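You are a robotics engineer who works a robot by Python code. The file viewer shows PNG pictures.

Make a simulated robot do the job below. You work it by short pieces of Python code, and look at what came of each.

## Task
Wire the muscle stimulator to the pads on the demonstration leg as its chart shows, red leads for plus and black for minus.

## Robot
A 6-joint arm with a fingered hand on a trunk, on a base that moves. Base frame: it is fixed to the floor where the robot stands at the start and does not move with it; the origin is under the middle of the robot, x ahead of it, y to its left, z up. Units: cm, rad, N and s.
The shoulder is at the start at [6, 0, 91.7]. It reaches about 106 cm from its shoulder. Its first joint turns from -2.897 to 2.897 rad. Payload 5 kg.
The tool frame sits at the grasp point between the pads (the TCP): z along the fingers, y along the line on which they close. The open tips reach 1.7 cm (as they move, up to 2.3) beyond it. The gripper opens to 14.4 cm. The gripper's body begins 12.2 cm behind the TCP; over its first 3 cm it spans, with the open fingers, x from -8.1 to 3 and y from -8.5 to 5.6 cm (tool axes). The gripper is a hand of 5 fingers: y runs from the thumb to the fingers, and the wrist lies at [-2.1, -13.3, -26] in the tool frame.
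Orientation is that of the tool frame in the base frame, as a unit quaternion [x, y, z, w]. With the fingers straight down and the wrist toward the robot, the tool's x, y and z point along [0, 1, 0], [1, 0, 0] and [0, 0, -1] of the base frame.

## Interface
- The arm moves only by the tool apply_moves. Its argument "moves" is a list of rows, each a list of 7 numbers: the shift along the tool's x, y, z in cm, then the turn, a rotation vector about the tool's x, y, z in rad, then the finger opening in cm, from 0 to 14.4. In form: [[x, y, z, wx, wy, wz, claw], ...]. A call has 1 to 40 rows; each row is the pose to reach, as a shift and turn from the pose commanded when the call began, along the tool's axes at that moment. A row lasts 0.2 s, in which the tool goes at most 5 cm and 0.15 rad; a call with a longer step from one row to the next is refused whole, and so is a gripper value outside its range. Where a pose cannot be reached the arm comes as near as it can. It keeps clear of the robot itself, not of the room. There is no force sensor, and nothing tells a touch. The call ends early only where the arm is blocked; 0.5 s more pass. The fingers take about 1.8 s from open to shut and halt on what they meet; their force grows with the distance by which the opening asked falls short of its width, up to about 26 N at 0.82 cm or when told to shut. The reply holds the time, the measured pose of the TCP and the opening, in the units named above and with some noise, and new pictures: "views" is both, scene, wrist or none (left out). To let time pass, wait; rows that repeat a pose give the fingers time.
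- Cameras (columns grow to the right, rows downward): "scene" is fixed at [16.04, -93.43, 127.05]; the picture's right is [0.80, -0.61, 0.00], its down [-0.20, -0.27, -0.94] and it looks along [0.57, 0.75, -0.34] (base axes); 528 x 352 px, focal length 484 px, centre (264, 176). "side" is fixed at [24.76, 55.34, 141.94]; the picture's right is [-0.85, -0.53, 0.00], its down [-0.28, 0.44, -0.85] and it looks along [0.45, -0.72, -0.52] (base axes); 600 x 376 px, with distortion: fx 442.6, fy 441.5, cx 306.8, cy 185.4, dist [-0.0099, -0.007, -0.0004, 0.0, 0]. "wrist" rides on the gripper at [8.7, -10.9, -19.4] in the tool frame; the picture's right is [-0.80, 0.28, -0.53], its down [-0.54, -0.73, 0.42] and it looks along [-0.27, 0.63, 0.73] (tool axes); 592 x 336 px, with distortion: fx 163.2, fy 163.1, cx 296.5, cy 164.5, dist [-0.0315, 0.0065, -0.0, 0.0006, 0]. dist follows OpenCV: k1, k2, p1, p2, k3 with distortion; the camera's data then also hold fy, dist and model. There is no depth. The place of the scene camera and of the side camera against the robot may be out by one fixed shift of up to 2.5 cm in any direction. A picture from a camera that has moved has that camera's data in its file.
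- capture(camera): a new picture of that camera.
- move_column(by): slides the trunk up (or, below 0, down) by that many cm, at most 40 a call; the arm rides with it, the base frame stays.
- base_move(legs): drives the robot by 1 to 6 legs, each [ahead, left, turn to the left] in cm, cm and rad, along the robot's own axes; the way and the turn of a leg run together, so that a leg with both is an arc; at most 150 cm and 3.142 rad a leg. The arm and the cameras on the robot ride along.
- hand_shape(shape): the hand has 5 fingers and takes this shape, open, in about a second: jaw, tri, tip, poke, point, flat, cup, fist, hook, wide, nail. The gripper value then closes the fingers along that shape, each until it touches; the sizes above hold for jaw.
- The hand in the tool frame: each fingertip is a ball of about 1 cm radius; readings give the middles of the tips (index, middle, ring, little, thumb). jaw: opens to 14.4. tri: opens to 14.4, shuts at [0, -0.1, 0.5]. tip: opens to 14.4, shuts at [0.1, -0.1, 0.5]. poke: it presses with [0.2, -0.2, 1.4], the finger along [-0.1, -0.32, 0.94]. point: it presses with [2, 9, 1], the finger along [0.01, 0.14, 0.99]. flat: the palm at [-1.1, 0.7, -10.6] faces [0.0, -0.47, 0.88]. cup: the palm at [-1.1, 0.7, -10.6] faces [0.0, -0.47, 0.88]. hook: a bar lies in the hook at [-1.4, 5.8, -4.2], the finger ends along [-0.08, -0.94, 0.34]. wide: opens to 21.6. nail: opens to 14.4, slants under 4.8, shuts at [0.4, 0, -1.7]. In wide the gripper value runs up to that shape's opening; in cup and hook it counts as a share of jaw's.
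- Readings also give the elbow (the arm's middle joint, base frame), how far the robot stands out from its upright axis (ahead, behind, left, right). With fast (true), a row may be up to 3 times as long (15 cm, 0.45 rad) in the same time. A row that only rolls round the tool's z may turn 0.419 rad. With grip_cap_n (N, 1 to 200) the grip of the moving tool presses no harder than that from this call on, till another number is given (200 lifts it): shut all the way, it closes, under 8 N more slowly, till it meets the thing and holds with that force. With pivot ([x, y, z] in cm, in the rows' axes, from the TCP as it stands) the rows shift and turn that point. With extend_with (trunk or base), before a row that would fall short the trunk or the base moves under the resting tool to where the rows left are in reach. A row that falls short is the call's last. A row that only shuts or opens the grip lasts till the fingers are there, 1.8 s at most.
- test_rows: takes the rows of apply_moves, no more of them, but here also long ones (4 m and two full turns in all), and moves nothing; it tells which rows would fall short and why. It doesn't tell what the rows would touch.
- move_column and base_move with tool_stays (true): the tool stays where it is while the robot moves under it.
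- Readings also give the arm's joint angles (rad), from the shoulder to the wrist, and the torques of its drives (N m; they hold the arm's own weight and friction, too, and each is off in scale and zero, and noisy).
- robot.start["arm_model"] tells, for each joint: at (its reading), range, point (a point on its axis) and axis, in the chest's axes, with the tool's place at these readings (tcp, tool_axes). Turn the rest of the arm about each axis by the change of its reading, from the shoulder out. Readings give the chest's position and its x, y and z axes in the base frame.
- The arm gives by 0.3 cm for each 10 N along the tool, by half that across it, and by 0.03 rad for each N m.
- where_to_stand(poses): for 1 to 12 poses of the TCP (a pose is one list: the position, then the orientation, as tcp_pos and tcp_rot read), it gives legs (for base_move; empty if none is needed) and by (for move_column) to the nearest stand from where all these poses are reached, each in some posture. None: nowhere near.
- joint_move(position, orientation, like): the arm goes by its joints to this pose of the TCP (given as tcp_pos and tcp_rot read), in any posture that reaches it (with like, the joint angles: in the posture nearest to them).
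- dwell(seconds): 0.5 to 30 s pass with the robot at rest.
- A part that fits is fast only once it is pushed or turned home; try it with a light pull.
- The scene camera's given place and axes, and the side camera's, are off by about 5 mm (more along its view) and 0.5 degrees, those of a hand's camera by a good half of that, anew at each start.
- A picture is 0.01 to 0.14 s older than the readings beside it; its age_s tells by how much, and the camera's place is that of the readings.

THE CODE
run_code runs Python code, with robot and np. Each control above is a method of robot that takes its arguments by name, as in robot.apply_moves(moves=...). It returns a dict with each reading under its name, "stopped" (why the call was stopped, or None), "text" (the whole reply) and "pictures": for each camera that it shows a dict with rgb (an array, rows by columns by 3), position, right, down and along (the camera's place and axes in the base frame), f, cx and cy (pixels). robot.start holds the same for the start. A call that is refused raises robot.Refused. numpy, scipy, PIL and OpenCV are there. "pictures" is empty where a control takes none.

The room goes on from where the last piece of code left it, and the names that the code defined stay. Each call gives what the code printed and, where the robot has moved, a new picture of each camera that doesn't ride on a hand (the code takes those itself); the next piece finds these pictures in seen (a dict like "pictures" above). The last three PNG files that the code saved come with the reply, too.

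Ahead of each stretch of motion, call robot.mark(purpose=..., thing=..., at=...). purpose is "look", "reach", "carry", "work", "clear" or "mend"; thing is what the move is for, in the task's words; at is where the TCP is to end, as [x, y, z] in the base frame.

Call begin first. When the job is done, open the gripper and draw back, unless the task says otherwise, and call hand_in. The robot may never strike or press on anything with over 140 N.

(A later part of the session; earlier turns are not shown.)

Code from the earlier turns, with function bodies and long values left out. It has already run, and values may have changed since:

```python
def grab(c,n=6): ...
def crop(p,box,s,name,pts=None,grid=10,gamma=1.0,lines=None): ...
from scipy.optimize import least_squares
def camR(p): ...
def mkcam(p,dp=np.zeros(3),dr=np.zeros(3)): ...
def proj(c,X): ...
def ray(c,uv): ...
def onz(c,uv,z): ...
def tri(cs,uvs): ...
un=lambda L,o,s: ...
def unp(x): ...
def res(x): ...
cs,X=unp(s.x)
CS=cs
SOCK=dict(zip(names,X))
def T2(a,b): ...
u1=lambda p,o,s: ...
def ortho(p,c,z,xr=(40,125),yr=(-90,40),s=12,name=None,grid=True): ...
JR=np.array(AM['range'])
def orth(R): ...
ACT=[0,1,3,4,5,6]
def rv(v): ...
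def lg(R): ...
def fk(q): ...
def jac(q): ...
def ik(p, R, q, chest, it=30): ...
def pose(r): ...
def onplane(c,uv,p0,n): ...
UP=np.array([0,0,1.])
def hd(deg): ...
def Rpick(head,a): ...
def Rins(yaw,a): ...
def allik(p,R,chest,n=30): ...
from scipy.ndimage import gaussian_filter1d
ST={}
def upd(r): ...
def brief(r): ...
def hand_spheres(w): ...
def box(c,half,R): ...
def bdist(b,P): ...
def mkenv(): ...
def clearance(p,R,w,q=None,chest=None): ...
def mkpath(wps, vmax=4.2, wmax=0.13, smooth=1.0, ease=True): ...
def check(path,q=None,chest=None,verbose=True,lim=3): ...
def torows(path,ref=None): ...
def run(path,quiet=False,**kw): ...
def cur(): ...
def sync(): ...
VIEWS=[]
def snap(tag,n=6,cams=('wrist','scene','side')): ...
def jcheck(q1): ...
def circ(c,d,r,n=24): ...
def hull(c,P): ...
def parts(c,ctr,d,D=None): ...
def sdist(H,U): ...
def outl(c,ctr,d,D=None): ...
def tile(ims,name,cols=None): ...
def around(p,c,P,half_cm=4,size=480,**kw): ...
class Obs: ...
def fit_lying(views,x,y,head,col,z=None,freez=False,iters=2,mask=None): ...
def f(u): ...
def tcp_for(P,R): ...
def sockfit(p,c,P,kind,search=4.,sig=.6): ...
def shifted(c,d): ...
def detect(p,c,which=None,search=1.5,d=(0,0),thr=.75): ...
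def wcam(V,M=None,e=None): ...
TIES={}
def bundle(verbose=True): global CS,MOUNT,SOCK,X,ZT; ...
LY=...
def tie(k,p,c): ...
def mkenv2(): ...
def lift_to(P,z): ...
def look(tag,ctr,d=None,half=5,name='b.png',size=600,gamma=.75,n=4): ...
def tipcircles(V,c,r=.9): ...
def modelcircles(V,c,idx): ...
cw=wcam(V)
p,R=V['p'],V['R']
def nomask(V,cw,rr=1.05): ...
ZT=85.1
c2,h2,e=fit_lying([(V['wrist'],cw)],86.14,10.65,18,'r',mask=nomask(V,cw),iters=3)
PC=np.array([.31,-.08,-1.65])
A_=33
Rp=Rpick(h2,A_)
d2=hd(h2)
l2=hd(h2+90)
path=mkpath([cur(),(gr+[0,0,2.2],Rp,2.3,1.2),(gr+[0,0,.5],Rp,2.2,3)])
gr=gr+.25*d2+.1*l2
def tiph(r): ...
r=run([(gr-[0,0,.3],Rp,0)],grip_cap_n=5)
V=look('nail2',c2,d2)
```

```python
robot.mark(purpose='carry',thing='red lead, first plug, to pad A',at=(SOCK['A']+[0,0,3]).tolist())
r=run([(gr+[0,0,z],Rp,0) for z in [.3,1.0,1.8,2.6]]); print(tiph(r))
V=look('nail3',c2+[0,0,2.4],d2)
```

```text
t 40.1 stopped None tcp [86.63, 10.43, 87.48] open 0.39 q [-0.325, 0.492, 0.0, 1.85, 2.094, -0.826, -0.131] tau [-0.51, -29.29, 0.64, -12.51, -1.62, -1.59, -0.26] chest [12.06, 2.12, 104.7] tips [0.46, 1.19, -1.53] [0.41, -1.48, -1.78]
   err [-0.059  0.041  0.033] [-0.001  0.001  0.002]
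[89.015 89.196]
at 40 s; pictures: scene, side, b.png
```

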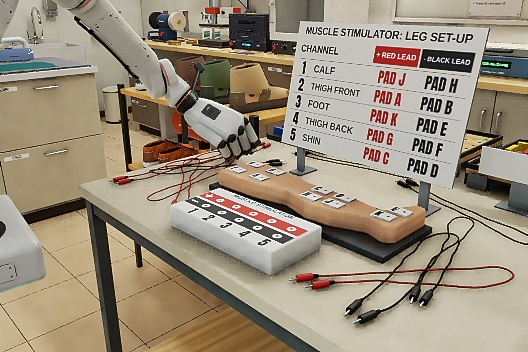

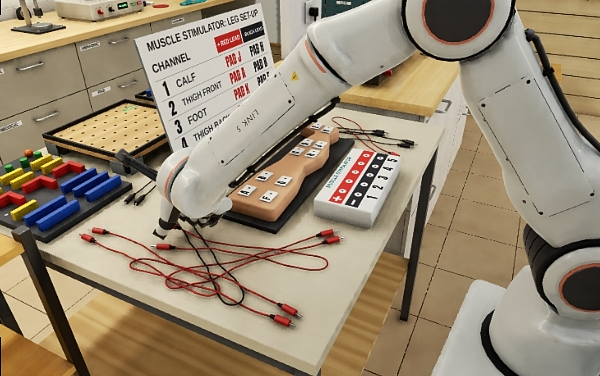

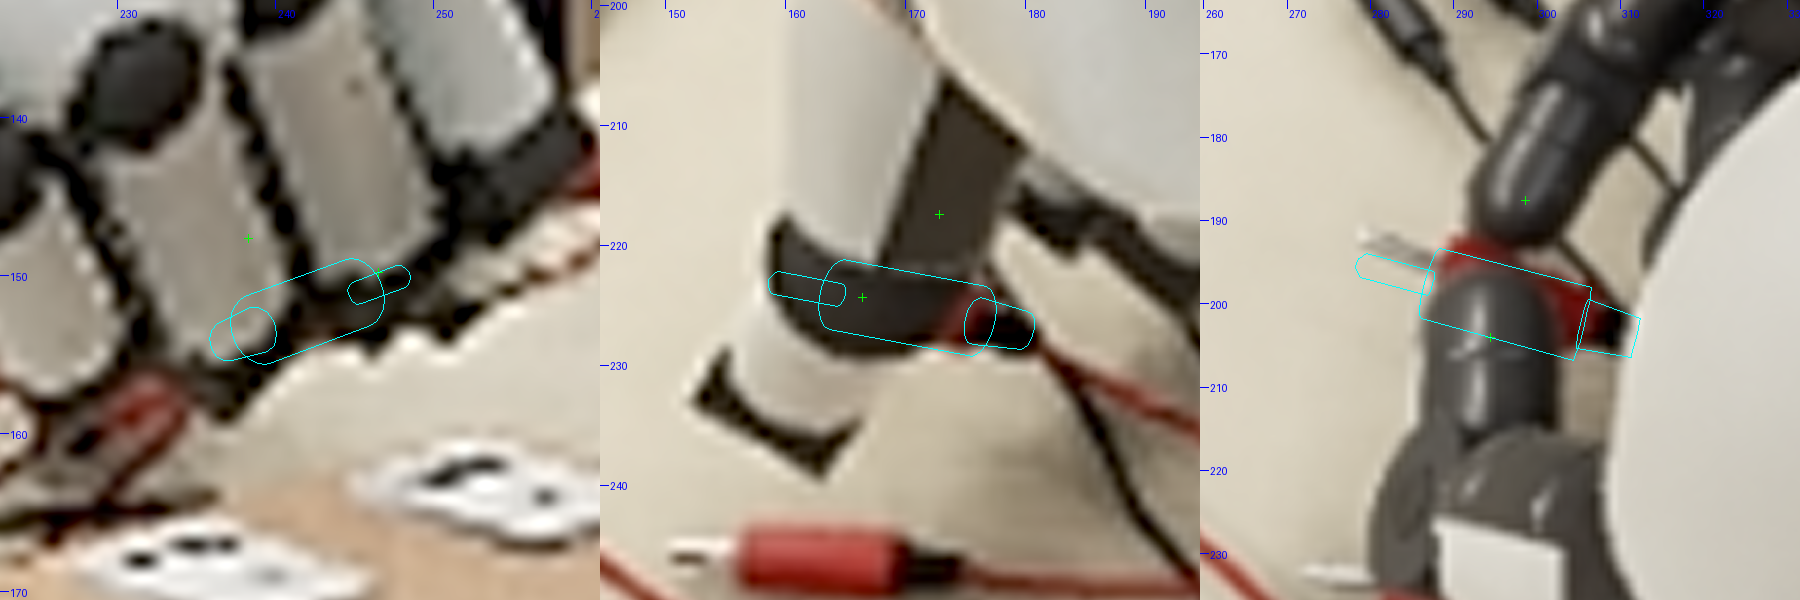

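```python
r=run([(gr+[0,0,3.0],Rp,0),(gr+[0,0,3.4],Rp,0),(gr+[0,0,3.8],Rp,0)],grip_cap_n=12); print(tiph(r))
V=look('nail4',c2+[0,0,3.6],d2,half=4)
```

```text
t 41.1 stopped None tcp [86.55, 10.38, 88.5] open 0.43 q [-0.326, 0.471, 0.0, 1.848, 2.122, -0.834, -0.161] tau [-0.57, -30.29, 0.14, -12.23, -1.65, -1.59, -0.21] chest [12.07, 2.12, 104.7] tips [0.46, 1.19, -1.53] [0.41, -1.48, -1.78]
   err [-0.139 -0.009 -0.147] [-0.     0.001  0.   ]
[90.034 90.217]
at 41 s; pictures: scene, side, b.png
```

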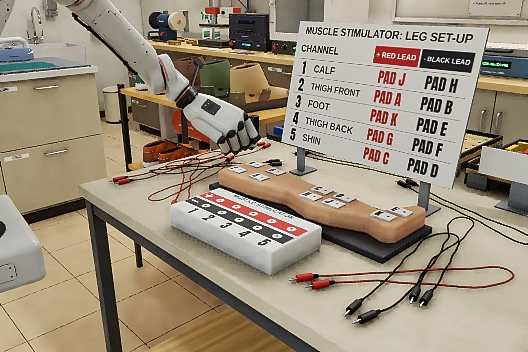

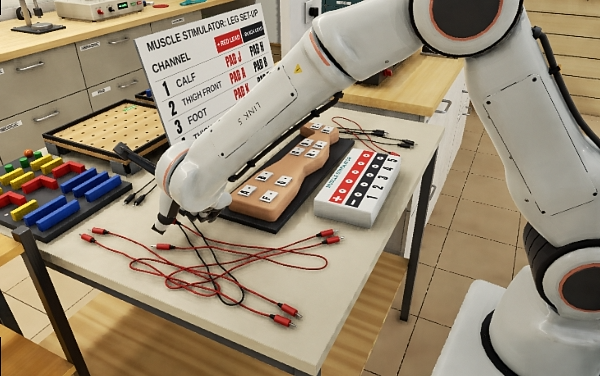

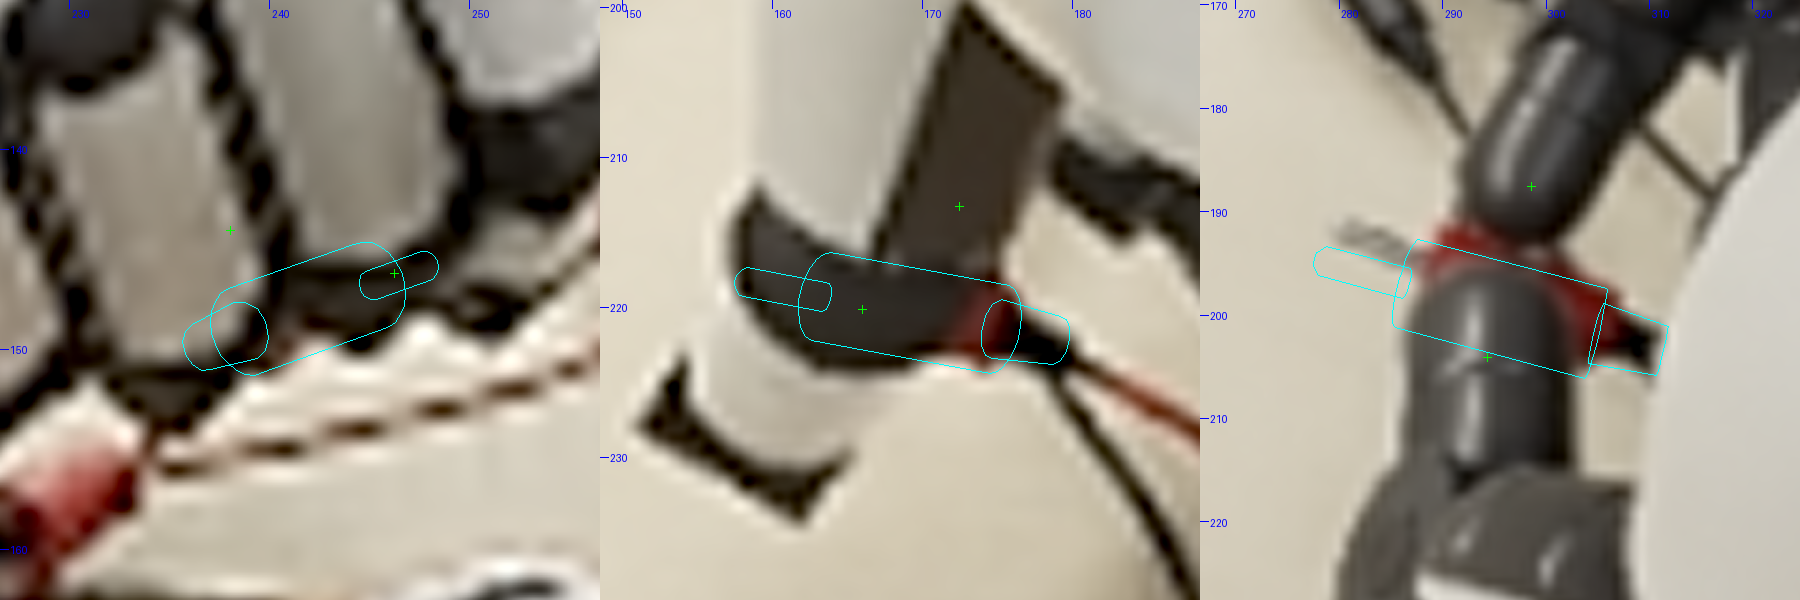

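```python
for tag,tip,base,rear in [('nail2',(278.5,193),(287.3,196),(305,200.5)),('nail3',(278.5,192.3),(288,195.3),(306,201.3)),('nail4',(279.7,191.7),(288.5,194.8),(306,201))]:
    V=[v for v in VIEWS if v['tag']==tag][0]; cw=wcam(V); p,R=V['p'],V['R']
    Q=[R.T@(onplane(cw,uv,p-R[:,1]*.1,R[:,1])-p) for uv in (tip,base,rear)]
    dd=Q[0]-Q[2]; print(tag,np.array(Q).tolist(),np.linalg.norm(dd),np.degrees(np.arctan2(dd[2],dd[0])))
tile([crop(v['wrist'],(272,180,318,212),18,None,gamma=.7) for v in VIEWS[-3:]]+[crop(VIEWS[-1]['side'],(165,205,225,247),13.5,None,gamma=.8)],'a.png',2)
```

```text
nail2 [[2.278929378525511, -0.09999999999999909, 0.3602676962769276], [1.0896124228996573, -0.10000000000000196, -0.18254484748117805], [-1.0282678857236751, -0.10000000000000003, -1.6069394297440907]] 3.8480459484425573 30.74528478860293
nail3 [[2.3731039199253763, -0.09999999999999701, 0.18784032305562845], [1.1322653046398692, -0.09999999999999976, -0.4502045764175429], [-1.2355718798552986, -0.10000000000000092, -1.5632454392275605]] 4.011089923548659 25.884669702730633
nail4 [[2.3465551321247053, -0.09999999999999877, -0.1296869421207236], [1.1622531325540686, -0.0999999999999989, -0.6384047779258019], [-1.1859535446769571, -0.09999999999999831, -1.6306180656966245]] 3.8381521321330987 23.02020174323147
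at 41 s; pictures: a.png
```

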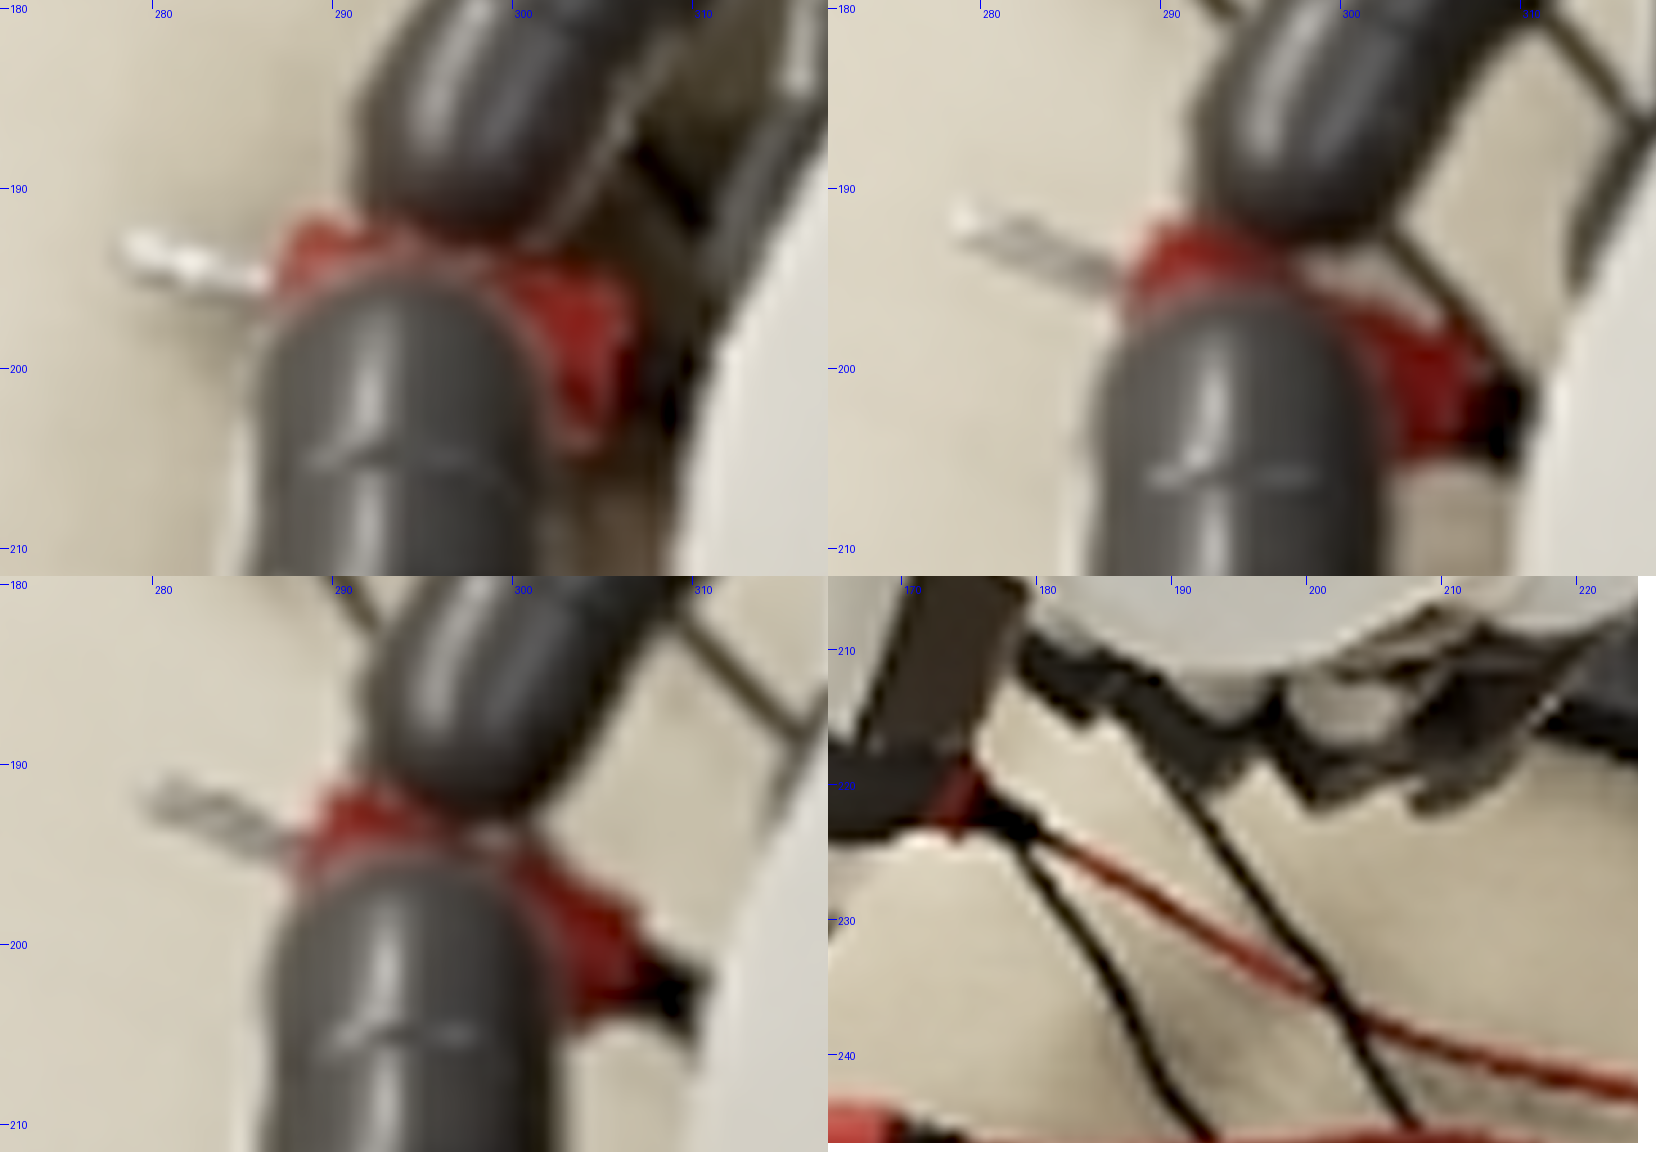

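```python
def hand_spheres(w):
    h=w/2
    S=[(.4,h+1,-1.55,1),(.5,.9*h+3.2,-3.2,1.05),(.7,.7*h+4.2,-4.4,1),(.9,.6*h+5.0,-5.6,1.1),(.9,4.4,-8,1.1),(.8,3,-10,1.3),
       (.3,-h-1.1,-1.75,1.05),(.3,-.9*h-2.8,-2.6,1.1),(.3,-.8*h-4.5,-3.4,1.35),(.3,-.4*h-5.2,-6,1.3),(.3,-5.6,-8,1.7),(.3,-5.3,-10.5,2.4),(.3,-5.5,-13,3),
       (-5.6,-.5,-6.6,1.1),(-6.8,2.4,-6.8,1.15),(-3.8,-.2,-5.4,1.1),(-5,3.9,-5.6,1.15),(-4.4,1.8,-5.4,1),(-1.5,.5,-4.6,1.1),(-2.6,5,-5,1.1),(-2,3,-4.6,1),
       (-6,2,-10,1.8),(-5.5,-1,-13,2.7),(-1,-1,-13,3.5),(-2.1,-6,-16.5,4.5),(-2.1,-10,-21.5,5),(-2.1,-13.3,-26,6),(8.9,-11.5,-20.2,2.8),(5,-11.5,-21,2)]
    S=np.array(S,float); return S[:,:3],S[:,3]
ENV=mkenv2()
def Rmid(head,t=45):
    h_=hd(head); t=np.radians(t); z=h_*np.sin(t)-UP*np.cos(t); y=-(h_*np.cos(t)+UP*np.sin(t)); return np.c_[np.cross(y,z),y,z]
Ri=Rins(25,24)
tipT=np.array([2.35,-.1,-.13])
goal=SOCK['A']+[0,0,2.5]-Ri@tipT
wps=[cur(),(tcp_for([83.5,6,95],Rpick(10,33)),Rpick(10,33),0),(tcp_for([80.5,-1,98],Rmid(15,42)),Rmid(15,42),0),(goal,Ri,0)]
path=mkpath(wps,smooth=2.5); _=check(path,lim=6); print(robot.test_rows(moves=torows(path[:40]))['text'])
```

```text
rows 31 ikerr 0.00 limit margin [ 2.3   1.5   0.69 -2.05  1.14  2.79] min|q6| 0.84 maxstep 0.12 qend [ 0.56  0.56  0.    1.75  4.92 -1.72  0.05]
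  near: {'table': (3.82, 0, 0), 'stim': (2.88, 27, 30), 'plate': (4.52, 16, 0), 'leg': (3.35, 19, 2)}
would fall short: row 10, 11, 12, 13, 14, 15, 16, 17, 18, 19, 20, 21, 22, 23, 24, 25, 26, 27, 28, 29, 30, 31 (row 10: joint 4 at its end (1 is at the shoulder); short by 0.3 cm and 0.052 rad; another posture of the arm reaches the last pose; with extend_with the robot looks for a place from which the rows are in reach)
fingertips at the last pose, as now bent (base frame): [[77.8, -5.1, 95.4], [73.6, -8.7, 99.7], [73.8, -9.1, 102.2], [73.9, -9.3, 104.0], [78.8, -7.7, 95.6]]
at 41 s; pictures: scene, side
```

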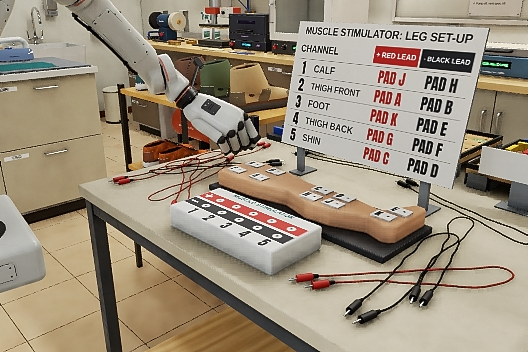

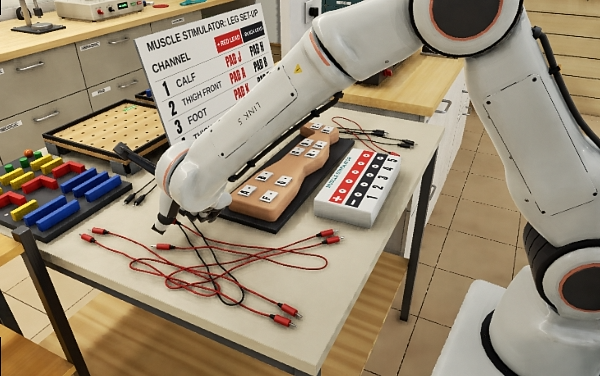

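```python
def jsim(q0,q1,n=12,w=.5,show=True):
    ch=ST['chest']; Rc=rv([0,0,ch[1]]); worst={}; out=[]
    for t in np.linspace(0,1,n+1):
        q=q0*(1-t)+q1*t; p,R,_,_=fk(q); p=Rc@p+ch[0]; R=Rc@R; out.append((p,R))
        if show: print('%.2f'%t,(p+R@PC).round(1),'pin',(R@np.array([np.cos(.42),0,np.sin(.42)])).round(2),'y',R[:,1].round(2))
        for k,(d,j) in clearance(p,R,w,q,ch).items(): worst[k]=min(worst.get(k,99),round(float(d),1))
    print({k:v for k,v in worst.items() if v<12}); return out
def solve(p,R,seed): 
    q,e=ik(p,R,np.array(seed,float),ST['chest'],60); assert e<.05,e; return q
Ra=Rpick(10,33); pa=tcp_for([82,5,95],Ra); qa=solve(pa,Ra,ST['q']); print(qa)
pb=SOCK['A']+[0,0,6]-Ri@tipT; qb=solve(pb,Ri,[.5,.5,0,1.7,.5,1.6,2.4]); print(qb)
_=jsim(qa,qb)
Rb=Rmid(15,42); pb=tcp_for([78,0,98],Rb); qb=solve(pb,Rb,[0,.3,0,1.7,-.5,1,2.4]); print(qb)
_=jsim(qa,qb)
```

```text
[-0.277  0.304  0.     1.959  2.218 -0.904 -0.195]
[0.564 0.507 0.    1.735 0.697 1.754 2.19 ]
0.00 [82.  5. 95.] pin [0.97 0.17 0.16] y [ 0.17 -0.98 -0.  ]
0.08 [86.   4.7 96. ] pin [0.94 0.05 0.35] y [ 0.12 -0.97 -0.2 ]
0.17 [89.1  4.3 97.3] pin [ 0.88 -0.11  0.46] y [ 0.1  -0.91 -0.41]
0.25 [91.4  3.7 98.4] pin [ 0.82 -0.28  0.5 ] y [ 0.11 -0.78 -0.61]
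0.33 [92.9  2.9 99.4] pin [ 0.78 -0.43  0.45] y [ 0.12 -0.6  -0.79]
0.42 [ 93.6   2.  100. ] pin [ 0.76 -0.57  0.33] y [ 0.11 -0.38 -0.92]
0.50 [ 93.5   0.9 100.3] pin [ 0.75 -0.65  0.14] y [ 0.07 -0.13 -0.99]
0.58 [ 92.6  -0.2 100.2] pin [ 0.73 -0.68 -0.09] y [-0.01  0.12 -0.99]
0.67 [91.1 -1.4 99.8] pin [ 0.68 -0.64 -0.34] y [-0.11  0.37 -0.92]
0.75 [88.8 -2.6 99.4] pin [ 0.6  -0.55 -0.59] y [-0.23  0.58 -0.78]
0.83 [85.9 -3.8 99. ] pin [ 0.45 -0.4  -0.8 ] y [-0.34  0.75 -0.56]
0.92 [82.3 -5.  98.8] pin [ 0.25 -0.21 -0.95] y [-0.41  0.86 -0.3 ]
1.00 [78.3 -6.3 99.2] pin [ 0.  0. -1.] y [-0.42  0.91 -0.  ]
{'table': 7.1, 'stim': 6.4, 'plate': 6.3, 'leg': 2.6, 'chart': -1.4, 'postL': 1.6, 'footL': 8.0}
[ 0.028  0.289  0.     1.686 -0.326  1.275  2.484]
0.00 [82.  5. 95.] pin [0.97 0.17 0.16] y [ 0.17 -0.98 -0.  ]
0.08 [86.6  6.9 98.5] pin [0.92 0.14 0.38] y [ 0.2  -0.97 -0.11]
0.17 [ 89.9   9.2 101.8] pin [0.84 0.09 0.53] y [ 0.26 -0.93 -0.25]
0.25 [ 91.9  11.7 104.4] pin [0.79 0.02 0.61] y [ 0.33 -0.86 -0.39]
0.33 [ 92.8  14.1 106.2] pin [ 0.77 -0.05  0.63] y [ 0.38 -0.76 -0.52]
0.42 [ 92.8  15.9 107. ] pin [ 0.8  -0.11  0.59] y [ 0.4  -0.64 -0.66]
0.50 [ 92.1  17.1 106.8] pin [ 0.85 -0.17  0.5 ] y [ 0.35 -0.53 -0.77]
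0.58 [ 90.9  17.3 105.7] pin [ 0.91 -0.22  0.36] y [ 0.24 -0.44 -0.87]
0.67 [ 89.1  16.3 104. ] pin [ 0.94 -0.28  0.18] y [ 0.07 -0.38 -0.92]
0.75 [ 86.9  14.  101.9] pin [ 0.93 -0.37 -0.  ] y [-0.14 -0.35 -0.93]
0.83 [84.3 10.5 99.9] pin [ 0.86 -0.49 -0.17] y [-0.35 -0.32 -0.88]
0.92 [81.4  5.7 98.5] pin [ 0.71 -0.65 -0.28] y [-0.55 -0.27 -0.79]
1.00 [78. -0. 98.] pin [ 0.5  -0.81 -0.3 ] y [-0.72 -0.19 -0.67]
{'table': 8.5, 'stim': 11.6, 'plate': 8.0, 'leg': 3.9, 'chart': 4.1, 'postL': 9.3}
at 41 s; pictures: none, as the robot has not moved
```

```python
lib5=r'''
def fkw(q,ch=None):
    ch=ST['chest'] if ch is None else ch; Rc=rv([0,0,ch[1]]); p,R,pts,axs=fk(q); return Rc@p+ch[0],Rc@R
def ikpos(P,q,ch=None,off=None):
    ch=ST['chest'] if ch is None else ch; off=PC if off is None else off; Rc=rv([0,0,ch[1]]); Pl=Rc.T@(P-ch[0]); q=q.copy()
    for k in range(30):
        p,R,pts,axs=fk(q); pp=p+R@off; e=Pl-pp
        if np.linalg.norm(e)<1e-3: break
        J=np.cross(axs[:3],pp-pts[:3]).T; dq=J.T@np.linalg.solve(J@J.T+1*np.eye(3),e); q[[0,1,3]]+=dq*min(1,.3/np.abs(dq).max())
    return q
def smoothpoly(A,n=120,sg=6):
    A=np.array(A,float); t=A[:,0]; tt=np.linspace(0,1,n+1); B=np.array([np.interp(tt,t,A[:,j]) for j in range(1,A.shape[1])]).T
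    pad=3*sg; C=np.r_[2*B[:1]-B[pad:0:-1],B,2*B[-1:]-B[-2:-pad-2:-1]]
    return gaussian_filter1d(C,sg,axis=0)[pad:-pad]
def wpath(start,q0,goal,seed,via=(),wvia=(),w=None,vmax=4.2,wmax=.125,ch=None):
    """pinch point runs through via [(t,xyz)], wrist joints run evenly from q0 to the goal posture"""
    ch=ST['chest'] if ch is None else ch
    qa,e0=ik(start[0],start[1],np.array(q0,float),ch,60); qb,e1=ik(goal[0],goal[1],np.array(seed,float),ch,80); assert max(e0,e1)<.05,(e0,e1,qb)
    Pp=smoothpoly([[0,*(start[0]+start[1]@PC)]]+[[t,*P] for t,P in via]+[[1,*(goal[0]+goal[1]@PC)]])
    Wq=smoothpoly([[0,*qa[4:]]]+[[t,*(np.array(v) if np.ndim(v) else qa[4:]+(qb[4:]-qa[4:])*v)] for t,v in wvia]+[[1,*qb[4:]]])
    Wo=smoothpoly([[0,start[2]]]+[list(x) for x in (w or [])]+[[1,goal[2]]])[:,0]
    q=qa.copy(); D=[]
    for P,wq in zip(Pp,Wq):
        q[4:]=wq; q=ikpos(P,q,ch); D.append((*fkw(q,ch),q.copy()))
    ds=[max(np.linalg.norm(b[0]-a[0])/vmax,np.linalg.norm(lg(a[1].T@b[1]))/wmax,np.abs(b[2]-a[2]).max()/.17,1e-4) for a,b in zip(D[:-1],D[1:])]
    s=np.r_[0,np.cumsum(ds)]; S=s[-1]; n=int(np.ceil(S+2)); 
    v=np.minimum(1,np.minimum((np.arange(n)+.9)/2,(n-np.arange(n)-.3)/2.6)); u=np.cumsum(v); u*=S/u[-1]
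    out=[];Qs=[]
    for x in u:
        i=np.interp(x,s,np.arange(len(s))); i0=min(int(i),len(s)-2); f=i-i0; q=D[i0][2]*(1-f)+D[i0+1][2]*f
        out.append((*fkw(q,ch),float(np.clip(np.interp(i,np.arange(len(s)),Wo),0,14.4)))); Qs.append(q)
    out[-1]=goal[:3]; return out,np.array(Qs)
def wcheck(path,Qs,lim=3,ch=None):
    ch=ST['chest'] if ch is None else ch; worst={}
    for i,((p,R,w),q) in enumerate(zip(path,Qs)):
        for k,(d,j) in clearance(p,R,w,q,ch).items():
            if k not in worst or d<worst[k][0]: worst[k]=(round(float(d),2),j,i)
    marg=np.minimum(Qs-JR[:,0],JR[:,1]-Qs)[:,ACT].min(0)
    print('rows',len(path),'margin',marg.round(2),'q6',Qs[[0,-1],5].round(2),'qend',Qs[-1].round(2)); print('  near:',{k:v for k,v in worst.items() if v[0]<lim})
def tr(path):
    t=robot.test_rows(moves=torows(path[:40]))['text'].split('\n')[0]; print(t); return t.startswith('every')
'''
exec(lib5)
print('model vs reading',fkw(ST['q'])[0]-ST['p'],lg(fkw(ST['q'])[1]@ST['R'].T))
goal=(SOCK['A']+[0,0,3]-Ri@tipT,Ri,0)
path,Qs=wpath(cur(),ST['q'],goal,[.5,.5,0,1.7,.7,1.7,2.2],via=[(.2,[84,7,95.5]),(.5,[81,1,99]),(.8,[79,-4.5,98.5])],wvia=[(.15,.06)])
wcheck(path,Qs,6); print(Qs[:,5].round(2)); tr(path)
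for p,R,w in path[::3]: print((p+R@PC).round(1),'pin',(R@np.array([np.cos(.42),0,np.sin(.42)])).round(2),'y',R[:,1].round(2))
```

```text
model vs reading [0.045 0.11  0.272] [ 0.001 -0.001  0.003]
rows 30 margin [2.3  1.5  0.35 0.76 1.13 0.86] q6 [-0.8   1.73] qend [0.56 0.55 0.   1.75 0.72 1.73 2.15]
  near: {'table': (4.6, 14, 0), 'stim': (3.38, 27, 29), 'plate': (4.68, 16, 0), 'leg': (1.9, 19, 8)}
[-0.8  -0.72 -0.63 -0.53 -0.44 -0.35 -0.25 -0.16 -0.06  0.03  0.13  0.22  0.31  0.41  0.5   0.59  0.68  0.77  0.87  0.96  1.05  1.13  1.22  1.31
  1.39  1.48  1.57  1.65  1.71  1.73]
every row is in reach
[85.7  9.7 91.2] pin [0.95 0.25 0.19] y [ 0.26 -0.97 -0.03]
[84.   6.9 95.2] pin [0.92 0.06 0.39] y [ 0.18 -0.94 -0.29]
[83.   5.  96.7] pin [ 0.87 -0.18  0.45] y [ 0.12 -0.81 -0.57]
[82.   3.  97.8] pin [ 0.82 -0.42  0.38] y [ 0.07 -0.59 -0.8 ]
[81.1  1.  98.7] pin [ 0.77 -0.61  0.19] y [ 0.01 -0.29 -0.96]
[80.3 -0.8 98.8] pin [ 0.71 -0.7  -0.08] y [-0.07  0.05 -1.  ]
[79.7 -2.6 98.7] pin [ 0.62 -0.68 -0.39] y [-0.17  0.38 -0.91]
[79.1 -4.2 98.4] pin [ 0.49 -0.54 -0.68] y [-0.27  0.65 -0.71]
[78.7 -5.2 97.5] pin [ 0.31 -0.33 -0.89] y [-0.36  0.83 -0.43]
[78.4 -6.1 96.5] pin [ 0.08 -0.08 -0.99] y [-0.42  0.9  -0.1 ]
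at 41 s; pictures: scene, side
```

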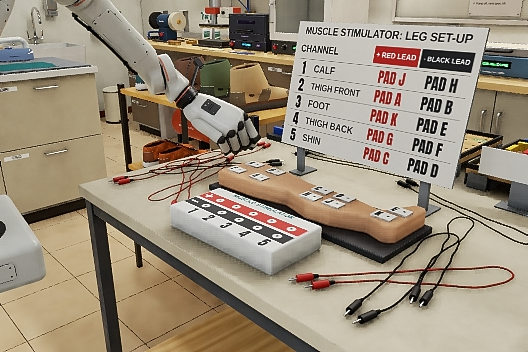

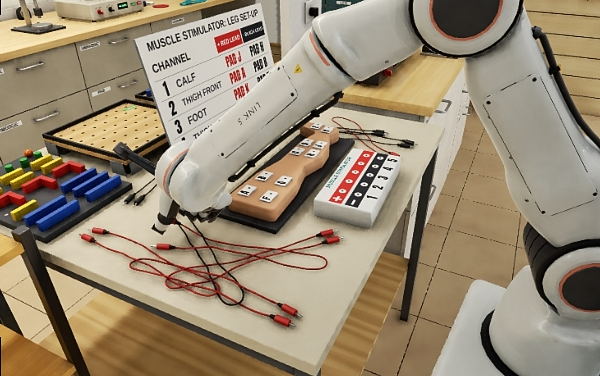

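```python
path,Qs=wpath(cur(),ST['q'],goal,[.5,.5,0,1.7,.7,1.7,2.2],via=[(.2,[84,7,97]),(.5,[81,1,100.5]),(.8,[79,-4.5,99])],wvia=[(.15,.06)])
wcheck(path,Qs,6)
if tr(path):
    r=run(path,grip_cap_n=20)
    V=look('hovA',SOCK['A']+[0,0,4.5],None,half=7)
    crop(V['wrist'],(0,0,592,336),3,'a.png',grid=50,pts=proj(wcam(V),X))
```

```text
rows 30 margin [2.3  1.5  0.34 0.76 1.13 0.86] q6 [-0.8   1.73] qend [0.56 0.55 0.   1.75 0.72 1.73 2.15]
  near: {'table': (4.8, 14, 0), 'stim': (3.38, 27, 29), 'plate': (4.88, 16, 0), 'leg': (3.11, 3, 17)}
every row is in reach
t 48.1 stopped None tcp [79.77, -5.58, 95.55] open 0.26 q [0.562, 0.552, 0.0, 1.747, 0.712, 1.726, 2.15] tau [-1.2, -30.23, 0.75, -10.36, 2.6, 3.06, 0.04] chest [12.05, 2.01, 104.63] tips [0.43, 1.21, -1.42] [0.51, -1.42, -1.75]
   err [-0.022 -0.039 -0.241] [-0.003  0.005  0.003]
at 48 s; pictures: scene, side, b.png, a.png
```

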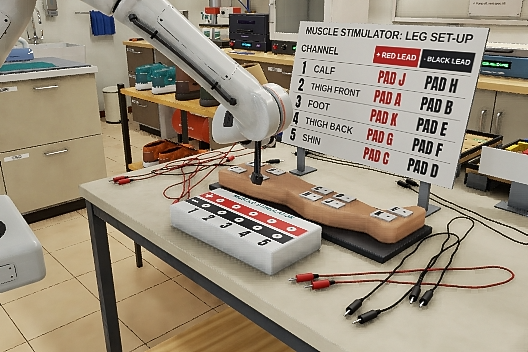

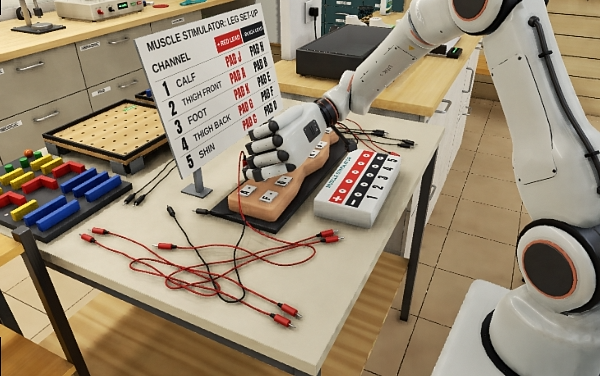

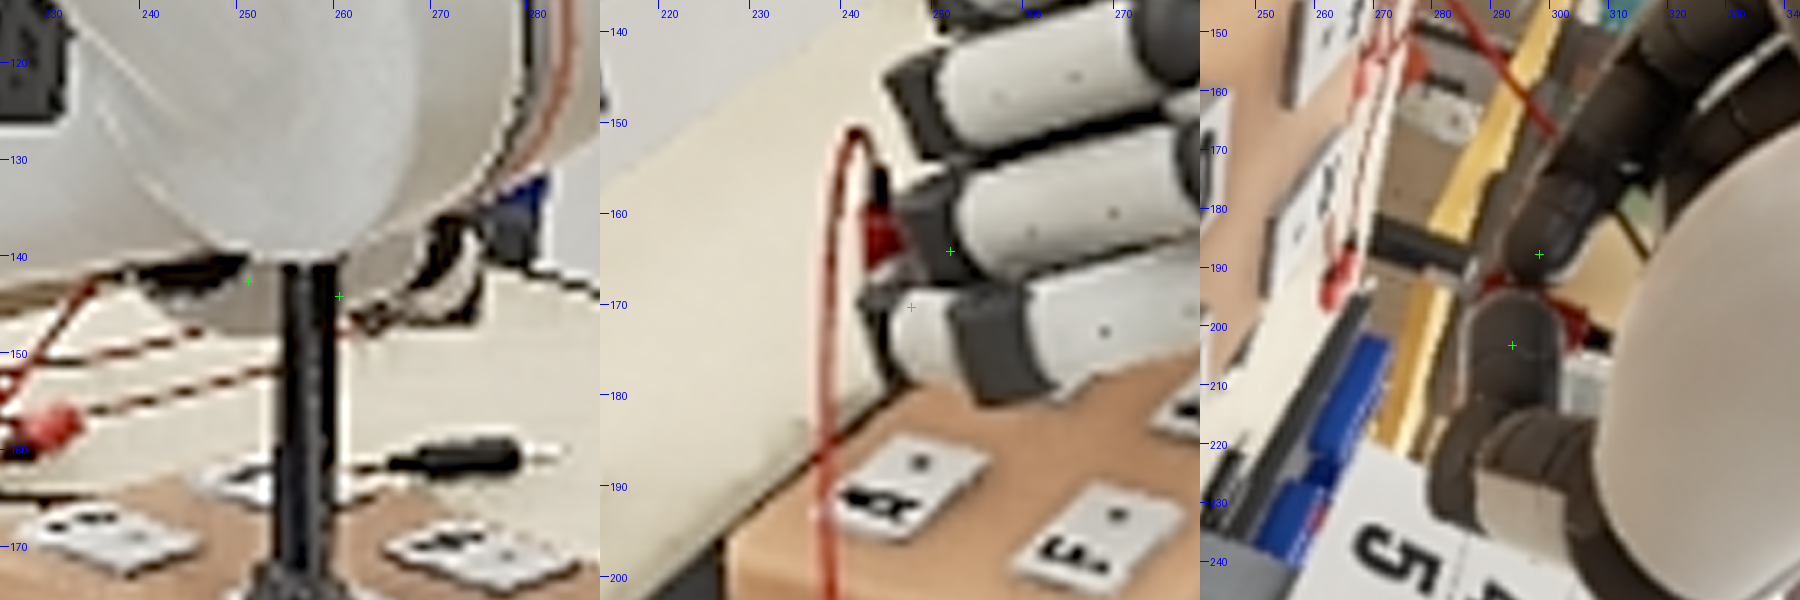

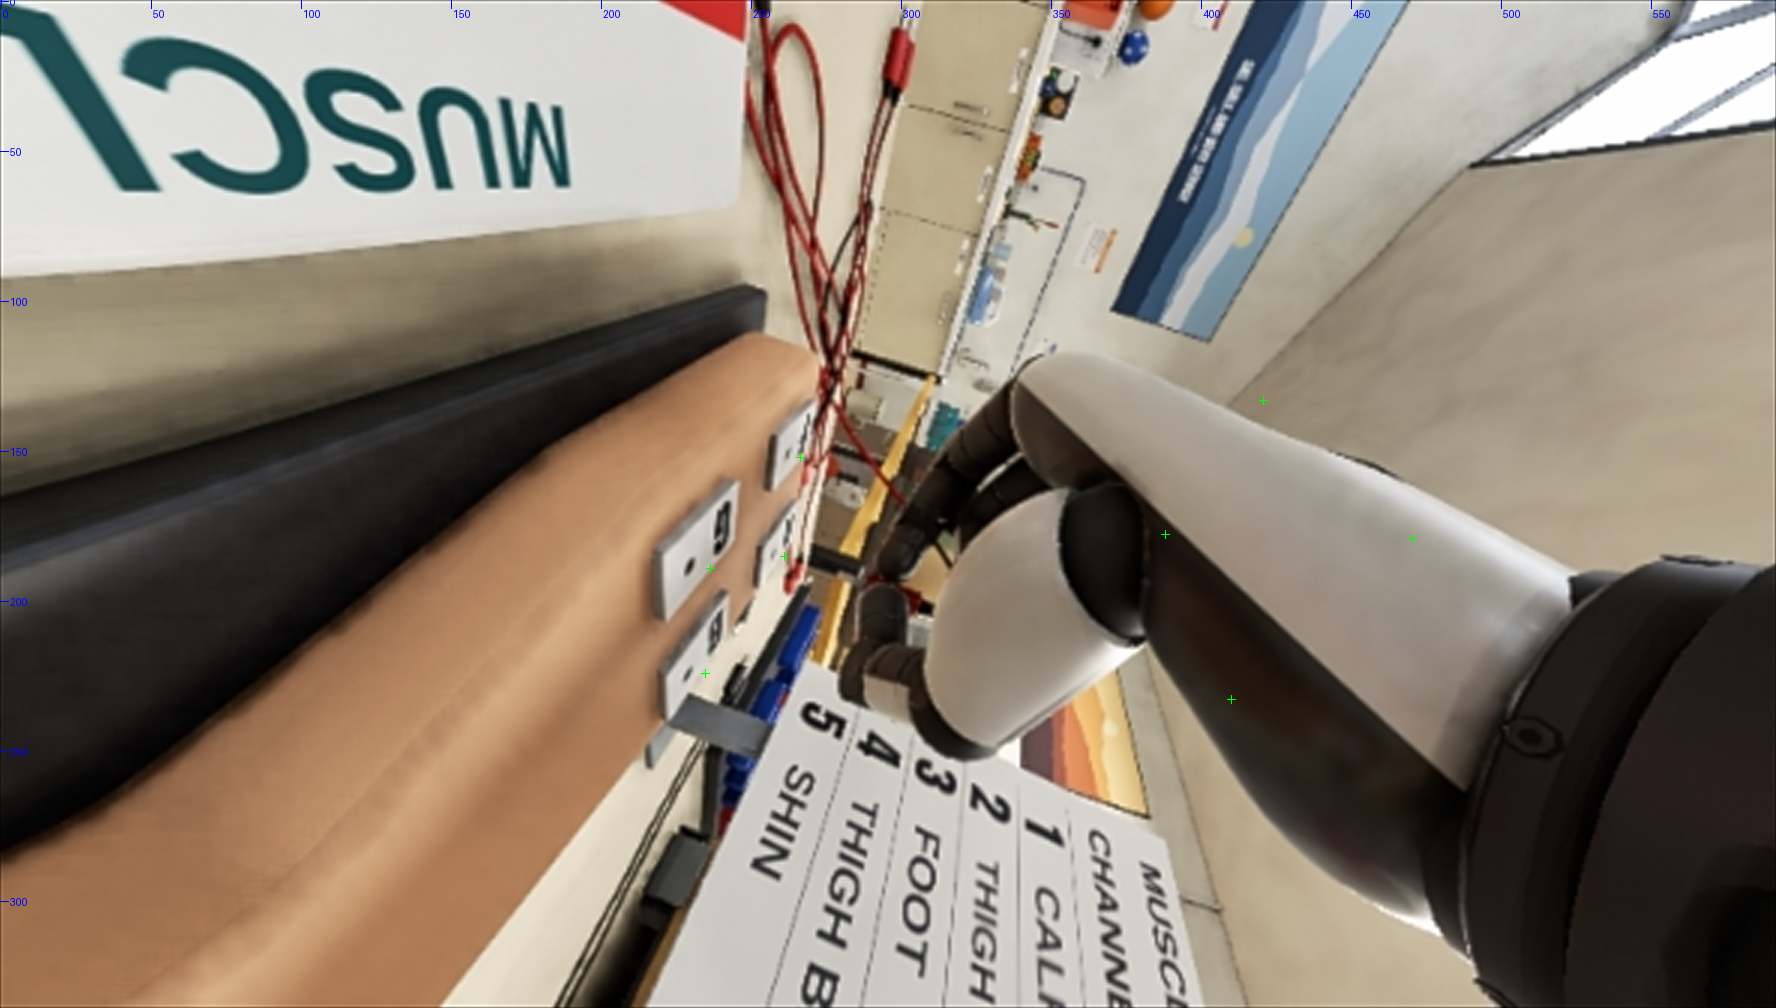

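```python
V=VIEWS[-1]; cw=wcam(V)
for k,uv in [('G',(229.5,188.3)),('B',(229,224.3)),('F',(262.5,151)),('A',(257.5,184.5))]:
    o=sockfit(V['wrist'],shifted(cw,np.array(uv)-proj(cw,SOCK[k])),SOCK[k],'p',1.0); print(k,o); V.setdefault('obs',{})[k]=o[0]
bundle(); cw=wcam(V); ENV=mkenv2()
V['wrist']=grab('wrist',14)
tile([crop(V['wrist'],(245,165,320,220),12,None,gamma=.5,pts=proj(cw,np.array([SOCK['A']]))),crop(V['side'],(228,145,278,200),12,None,gamma=.7,pts=proj(CS['side'],np.array([SOCK['A']])))],'a.png')
```

```text
G (array([229.46 , 188.385]), 0.9666171073913574)
B (array([228.79, 224.3 ]), 0.9700735807418823)
F (array([262.04 , 150.875]), 0.9589433670043945)
A (array([257.25, 184.21]), 0.953261137008667)
cost 51.61854628070413 mount [-0.434  0.2    0.114 -0.     0.002  0.005] sd [0.074 0.054 0.108 0.001 0.001 0.001]
z [89.513 90.435 85.509] sd [0.102 0.1   0.114 0.065 0.056] fixed [-0.002  1.269 -0.696  0.254  0.103 -0.269 -0.001  0.005  0.005 -0.255  0.003  0.201  0.003  0.002 -0.001]
A [78.837 -6.242 90.435] R1 [ 61.681 -17.3    89.513] K [ 80.047 -43.306  90.435]
{'scene': 0.12, 'side': 0.1, 'start0': 0.09, 'col1': 0.11, 'base2': 0.1, 'mid13': 0.09, 'pre14': 0.05, 'nail05': 0.09, 'hovA6': 0.07}
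E rms [0.049 0.051 0.036 0.001 0.001 0.001]
at 48 s; pictures: a.png
```

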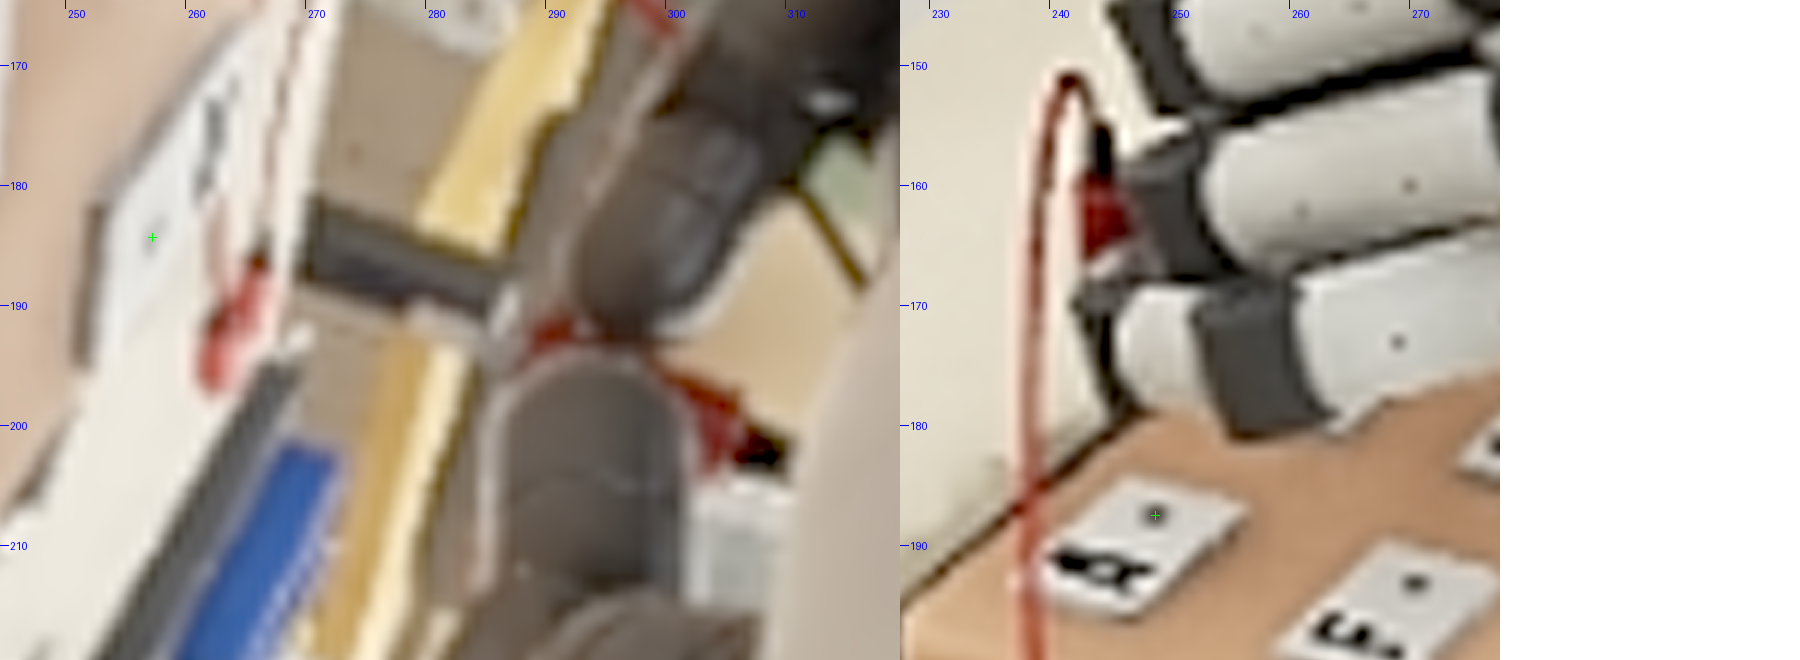

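```python
def plugfit(V,obs,y0=None,ysd=.12,show=True,x0=None):
    """obs: list of (camera name, s along the axis from the body's middle, uv, sigma px); pose in tool frame"""
    cams={'wrist':wcam(V),'scene':CS['scene'],'side':CS['side']}; e=V.get('e',np.zeros(6)); R=rv(e[3:])@V['R']; p=V['p']+e[:3]
    ft=np.array(V['r']['fingertips']); y0=(ft[0,1]+ft[4,1])/2 if y0 is None else y0
    def ax(v): return np.array([np.cos(v[3])*np.cos(v[4]),np.sin(v[4]),np.sin(v[3])*np.cos(v[4])])
    def f(v):
        d=ax(v); r=[[(v[1]-y0)/ysd,v[4]/.15]]
        for c,s_,uv,sg in obs: r.append((proj(cams[c],p+R@(v[:3]+s_*d))-uv)/sg)
        return np.concatenate(r)
    s=least_squares(f,np.array([0,-.1,-1.1,.4,0.]) if x0 is None else x0); v=s.x; d=ax(v); tip=v[:3]+d*STIP
    if show: print('centre',v[:3],'a %.1f side %.1f'%tuple(np.degrees(v[3:])),'tip tool',tip,'res',s.fun.round(1),'\n  world tip',p+R@tip,'dir',R@d)
    return v[:3],d,tip
STIP=1.31+1.28; SF=1.31; SR=-1.31; SB=-2.2
obs=[('wrist',STIP,(279,190.6),.5),('wrist',SF,(288.3,194),.5),('wrist',SR,(305.5,200.3),.5),('wrist',SB,(310,202.7),1.),('side',SR,(244.8,160.3),.6),('side',SB,(244.3,155.3),.5)]
cT,dT,tipT=plugfit(V,obs)
cm=np.array([cw['C']])
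P_=V['p']+V['R']@cT
tile([crop(V['scene'],(240,155,275,195),14,None,gamma=.6,pts=proj(CS['scene'],cm)),crop(V['wrist'],(272,178,318,212),15,None,gamma=.5,lines=outl(cw,P_,V['R']@dT)),crop(V['side'],(228,145,268,195),11,None,gamma=.7,lines=outl(CS['side'],P_,V['R']@dT))],'a.png')
print(cw['C'])
```

```text
centre [-0.067 -0.073 -1.116] a 17.3 side -1.7 tip tool [ 2.404 -0.15  -0.345] res [ 0.3 -0.2  0.  -0.1 -0.9 -0.3  0.3  0.7  1.7  0.2  0.3 -1.  -0.3  1.4] 
  world tip [78.632 -6.231 93.562] dir [-0.098 -0.079 -0.992]
[ 65.33  -24.232  95.922]
at 48 s; pictures: none, as the robot has not moved
```

View /workdir/runs/start0/a.png

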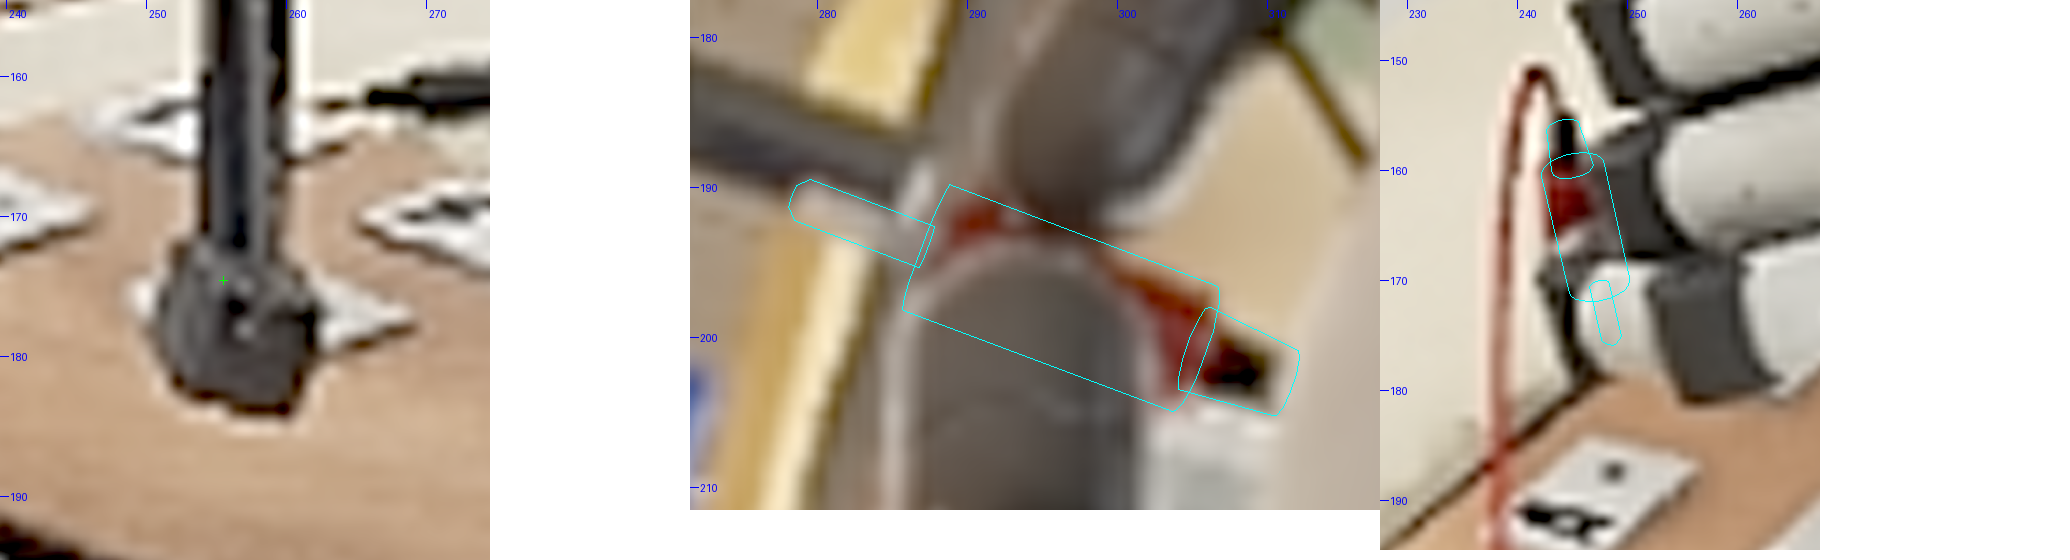

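```python
def hs2(w,_o=hand_spheres):
    S,rad=_o(w); S=S.copy(); rad=rad.copy(); S[27]=[8.6,-11.2,-19.9]; rad[27]=1.6; S[28]=[6,-11.5,-20.3]; rad[28]=.8; return S,rad
hand_spheres=hs2
Ri=Rins(48,22)
goal=(SOCK['A']+[0,0,1.6]-Ri@tipT,Ri,0)
mid=(SOCK['A']+[0,0,2.6]-Rins(36,23)@tipT,Rins(36,23),0)
path=mkpath([cur(),mid,goal],wmax=.1); _=check(path,lim=4)
if tr(path):
    r=run(path)
    V=look('hovA2',SOCK['A']+[0,0,2.5],None,half=4,n=10,gamma=.6)
```

```text
rows 7 ikerr 0.00 limit margin [2.3  1.22 0.83 2.16 0.64 0.86] min|q6| 1.74 maxstep 0.11 qend [0.54 0.84 0.   1.33 0.24 2.23 1.86]
  near: {'stim': (3.8, 27, 3), 'leg': (1.66, 27, 6)}
every row is in reach
t 50.1 stopped None tcp [79.53, -5.31, 94.1] open 0.22 q [0.543, 0.833, 0.0, 1.328, 0.237, 2.229, 1.861] tau [-0.67, -35.55, 0.52, -10.01, 2.53, 3.22, 0.15] chest [12.08, 2.0, 104.63] tips [0.53, 1.24, -1.5] [0.56, -1.42, -1.84]
   err [-0.012 -0.076 -0.035] [0.    0.004 0.003]
at 50 s; pictures: scene, side, b.png
```

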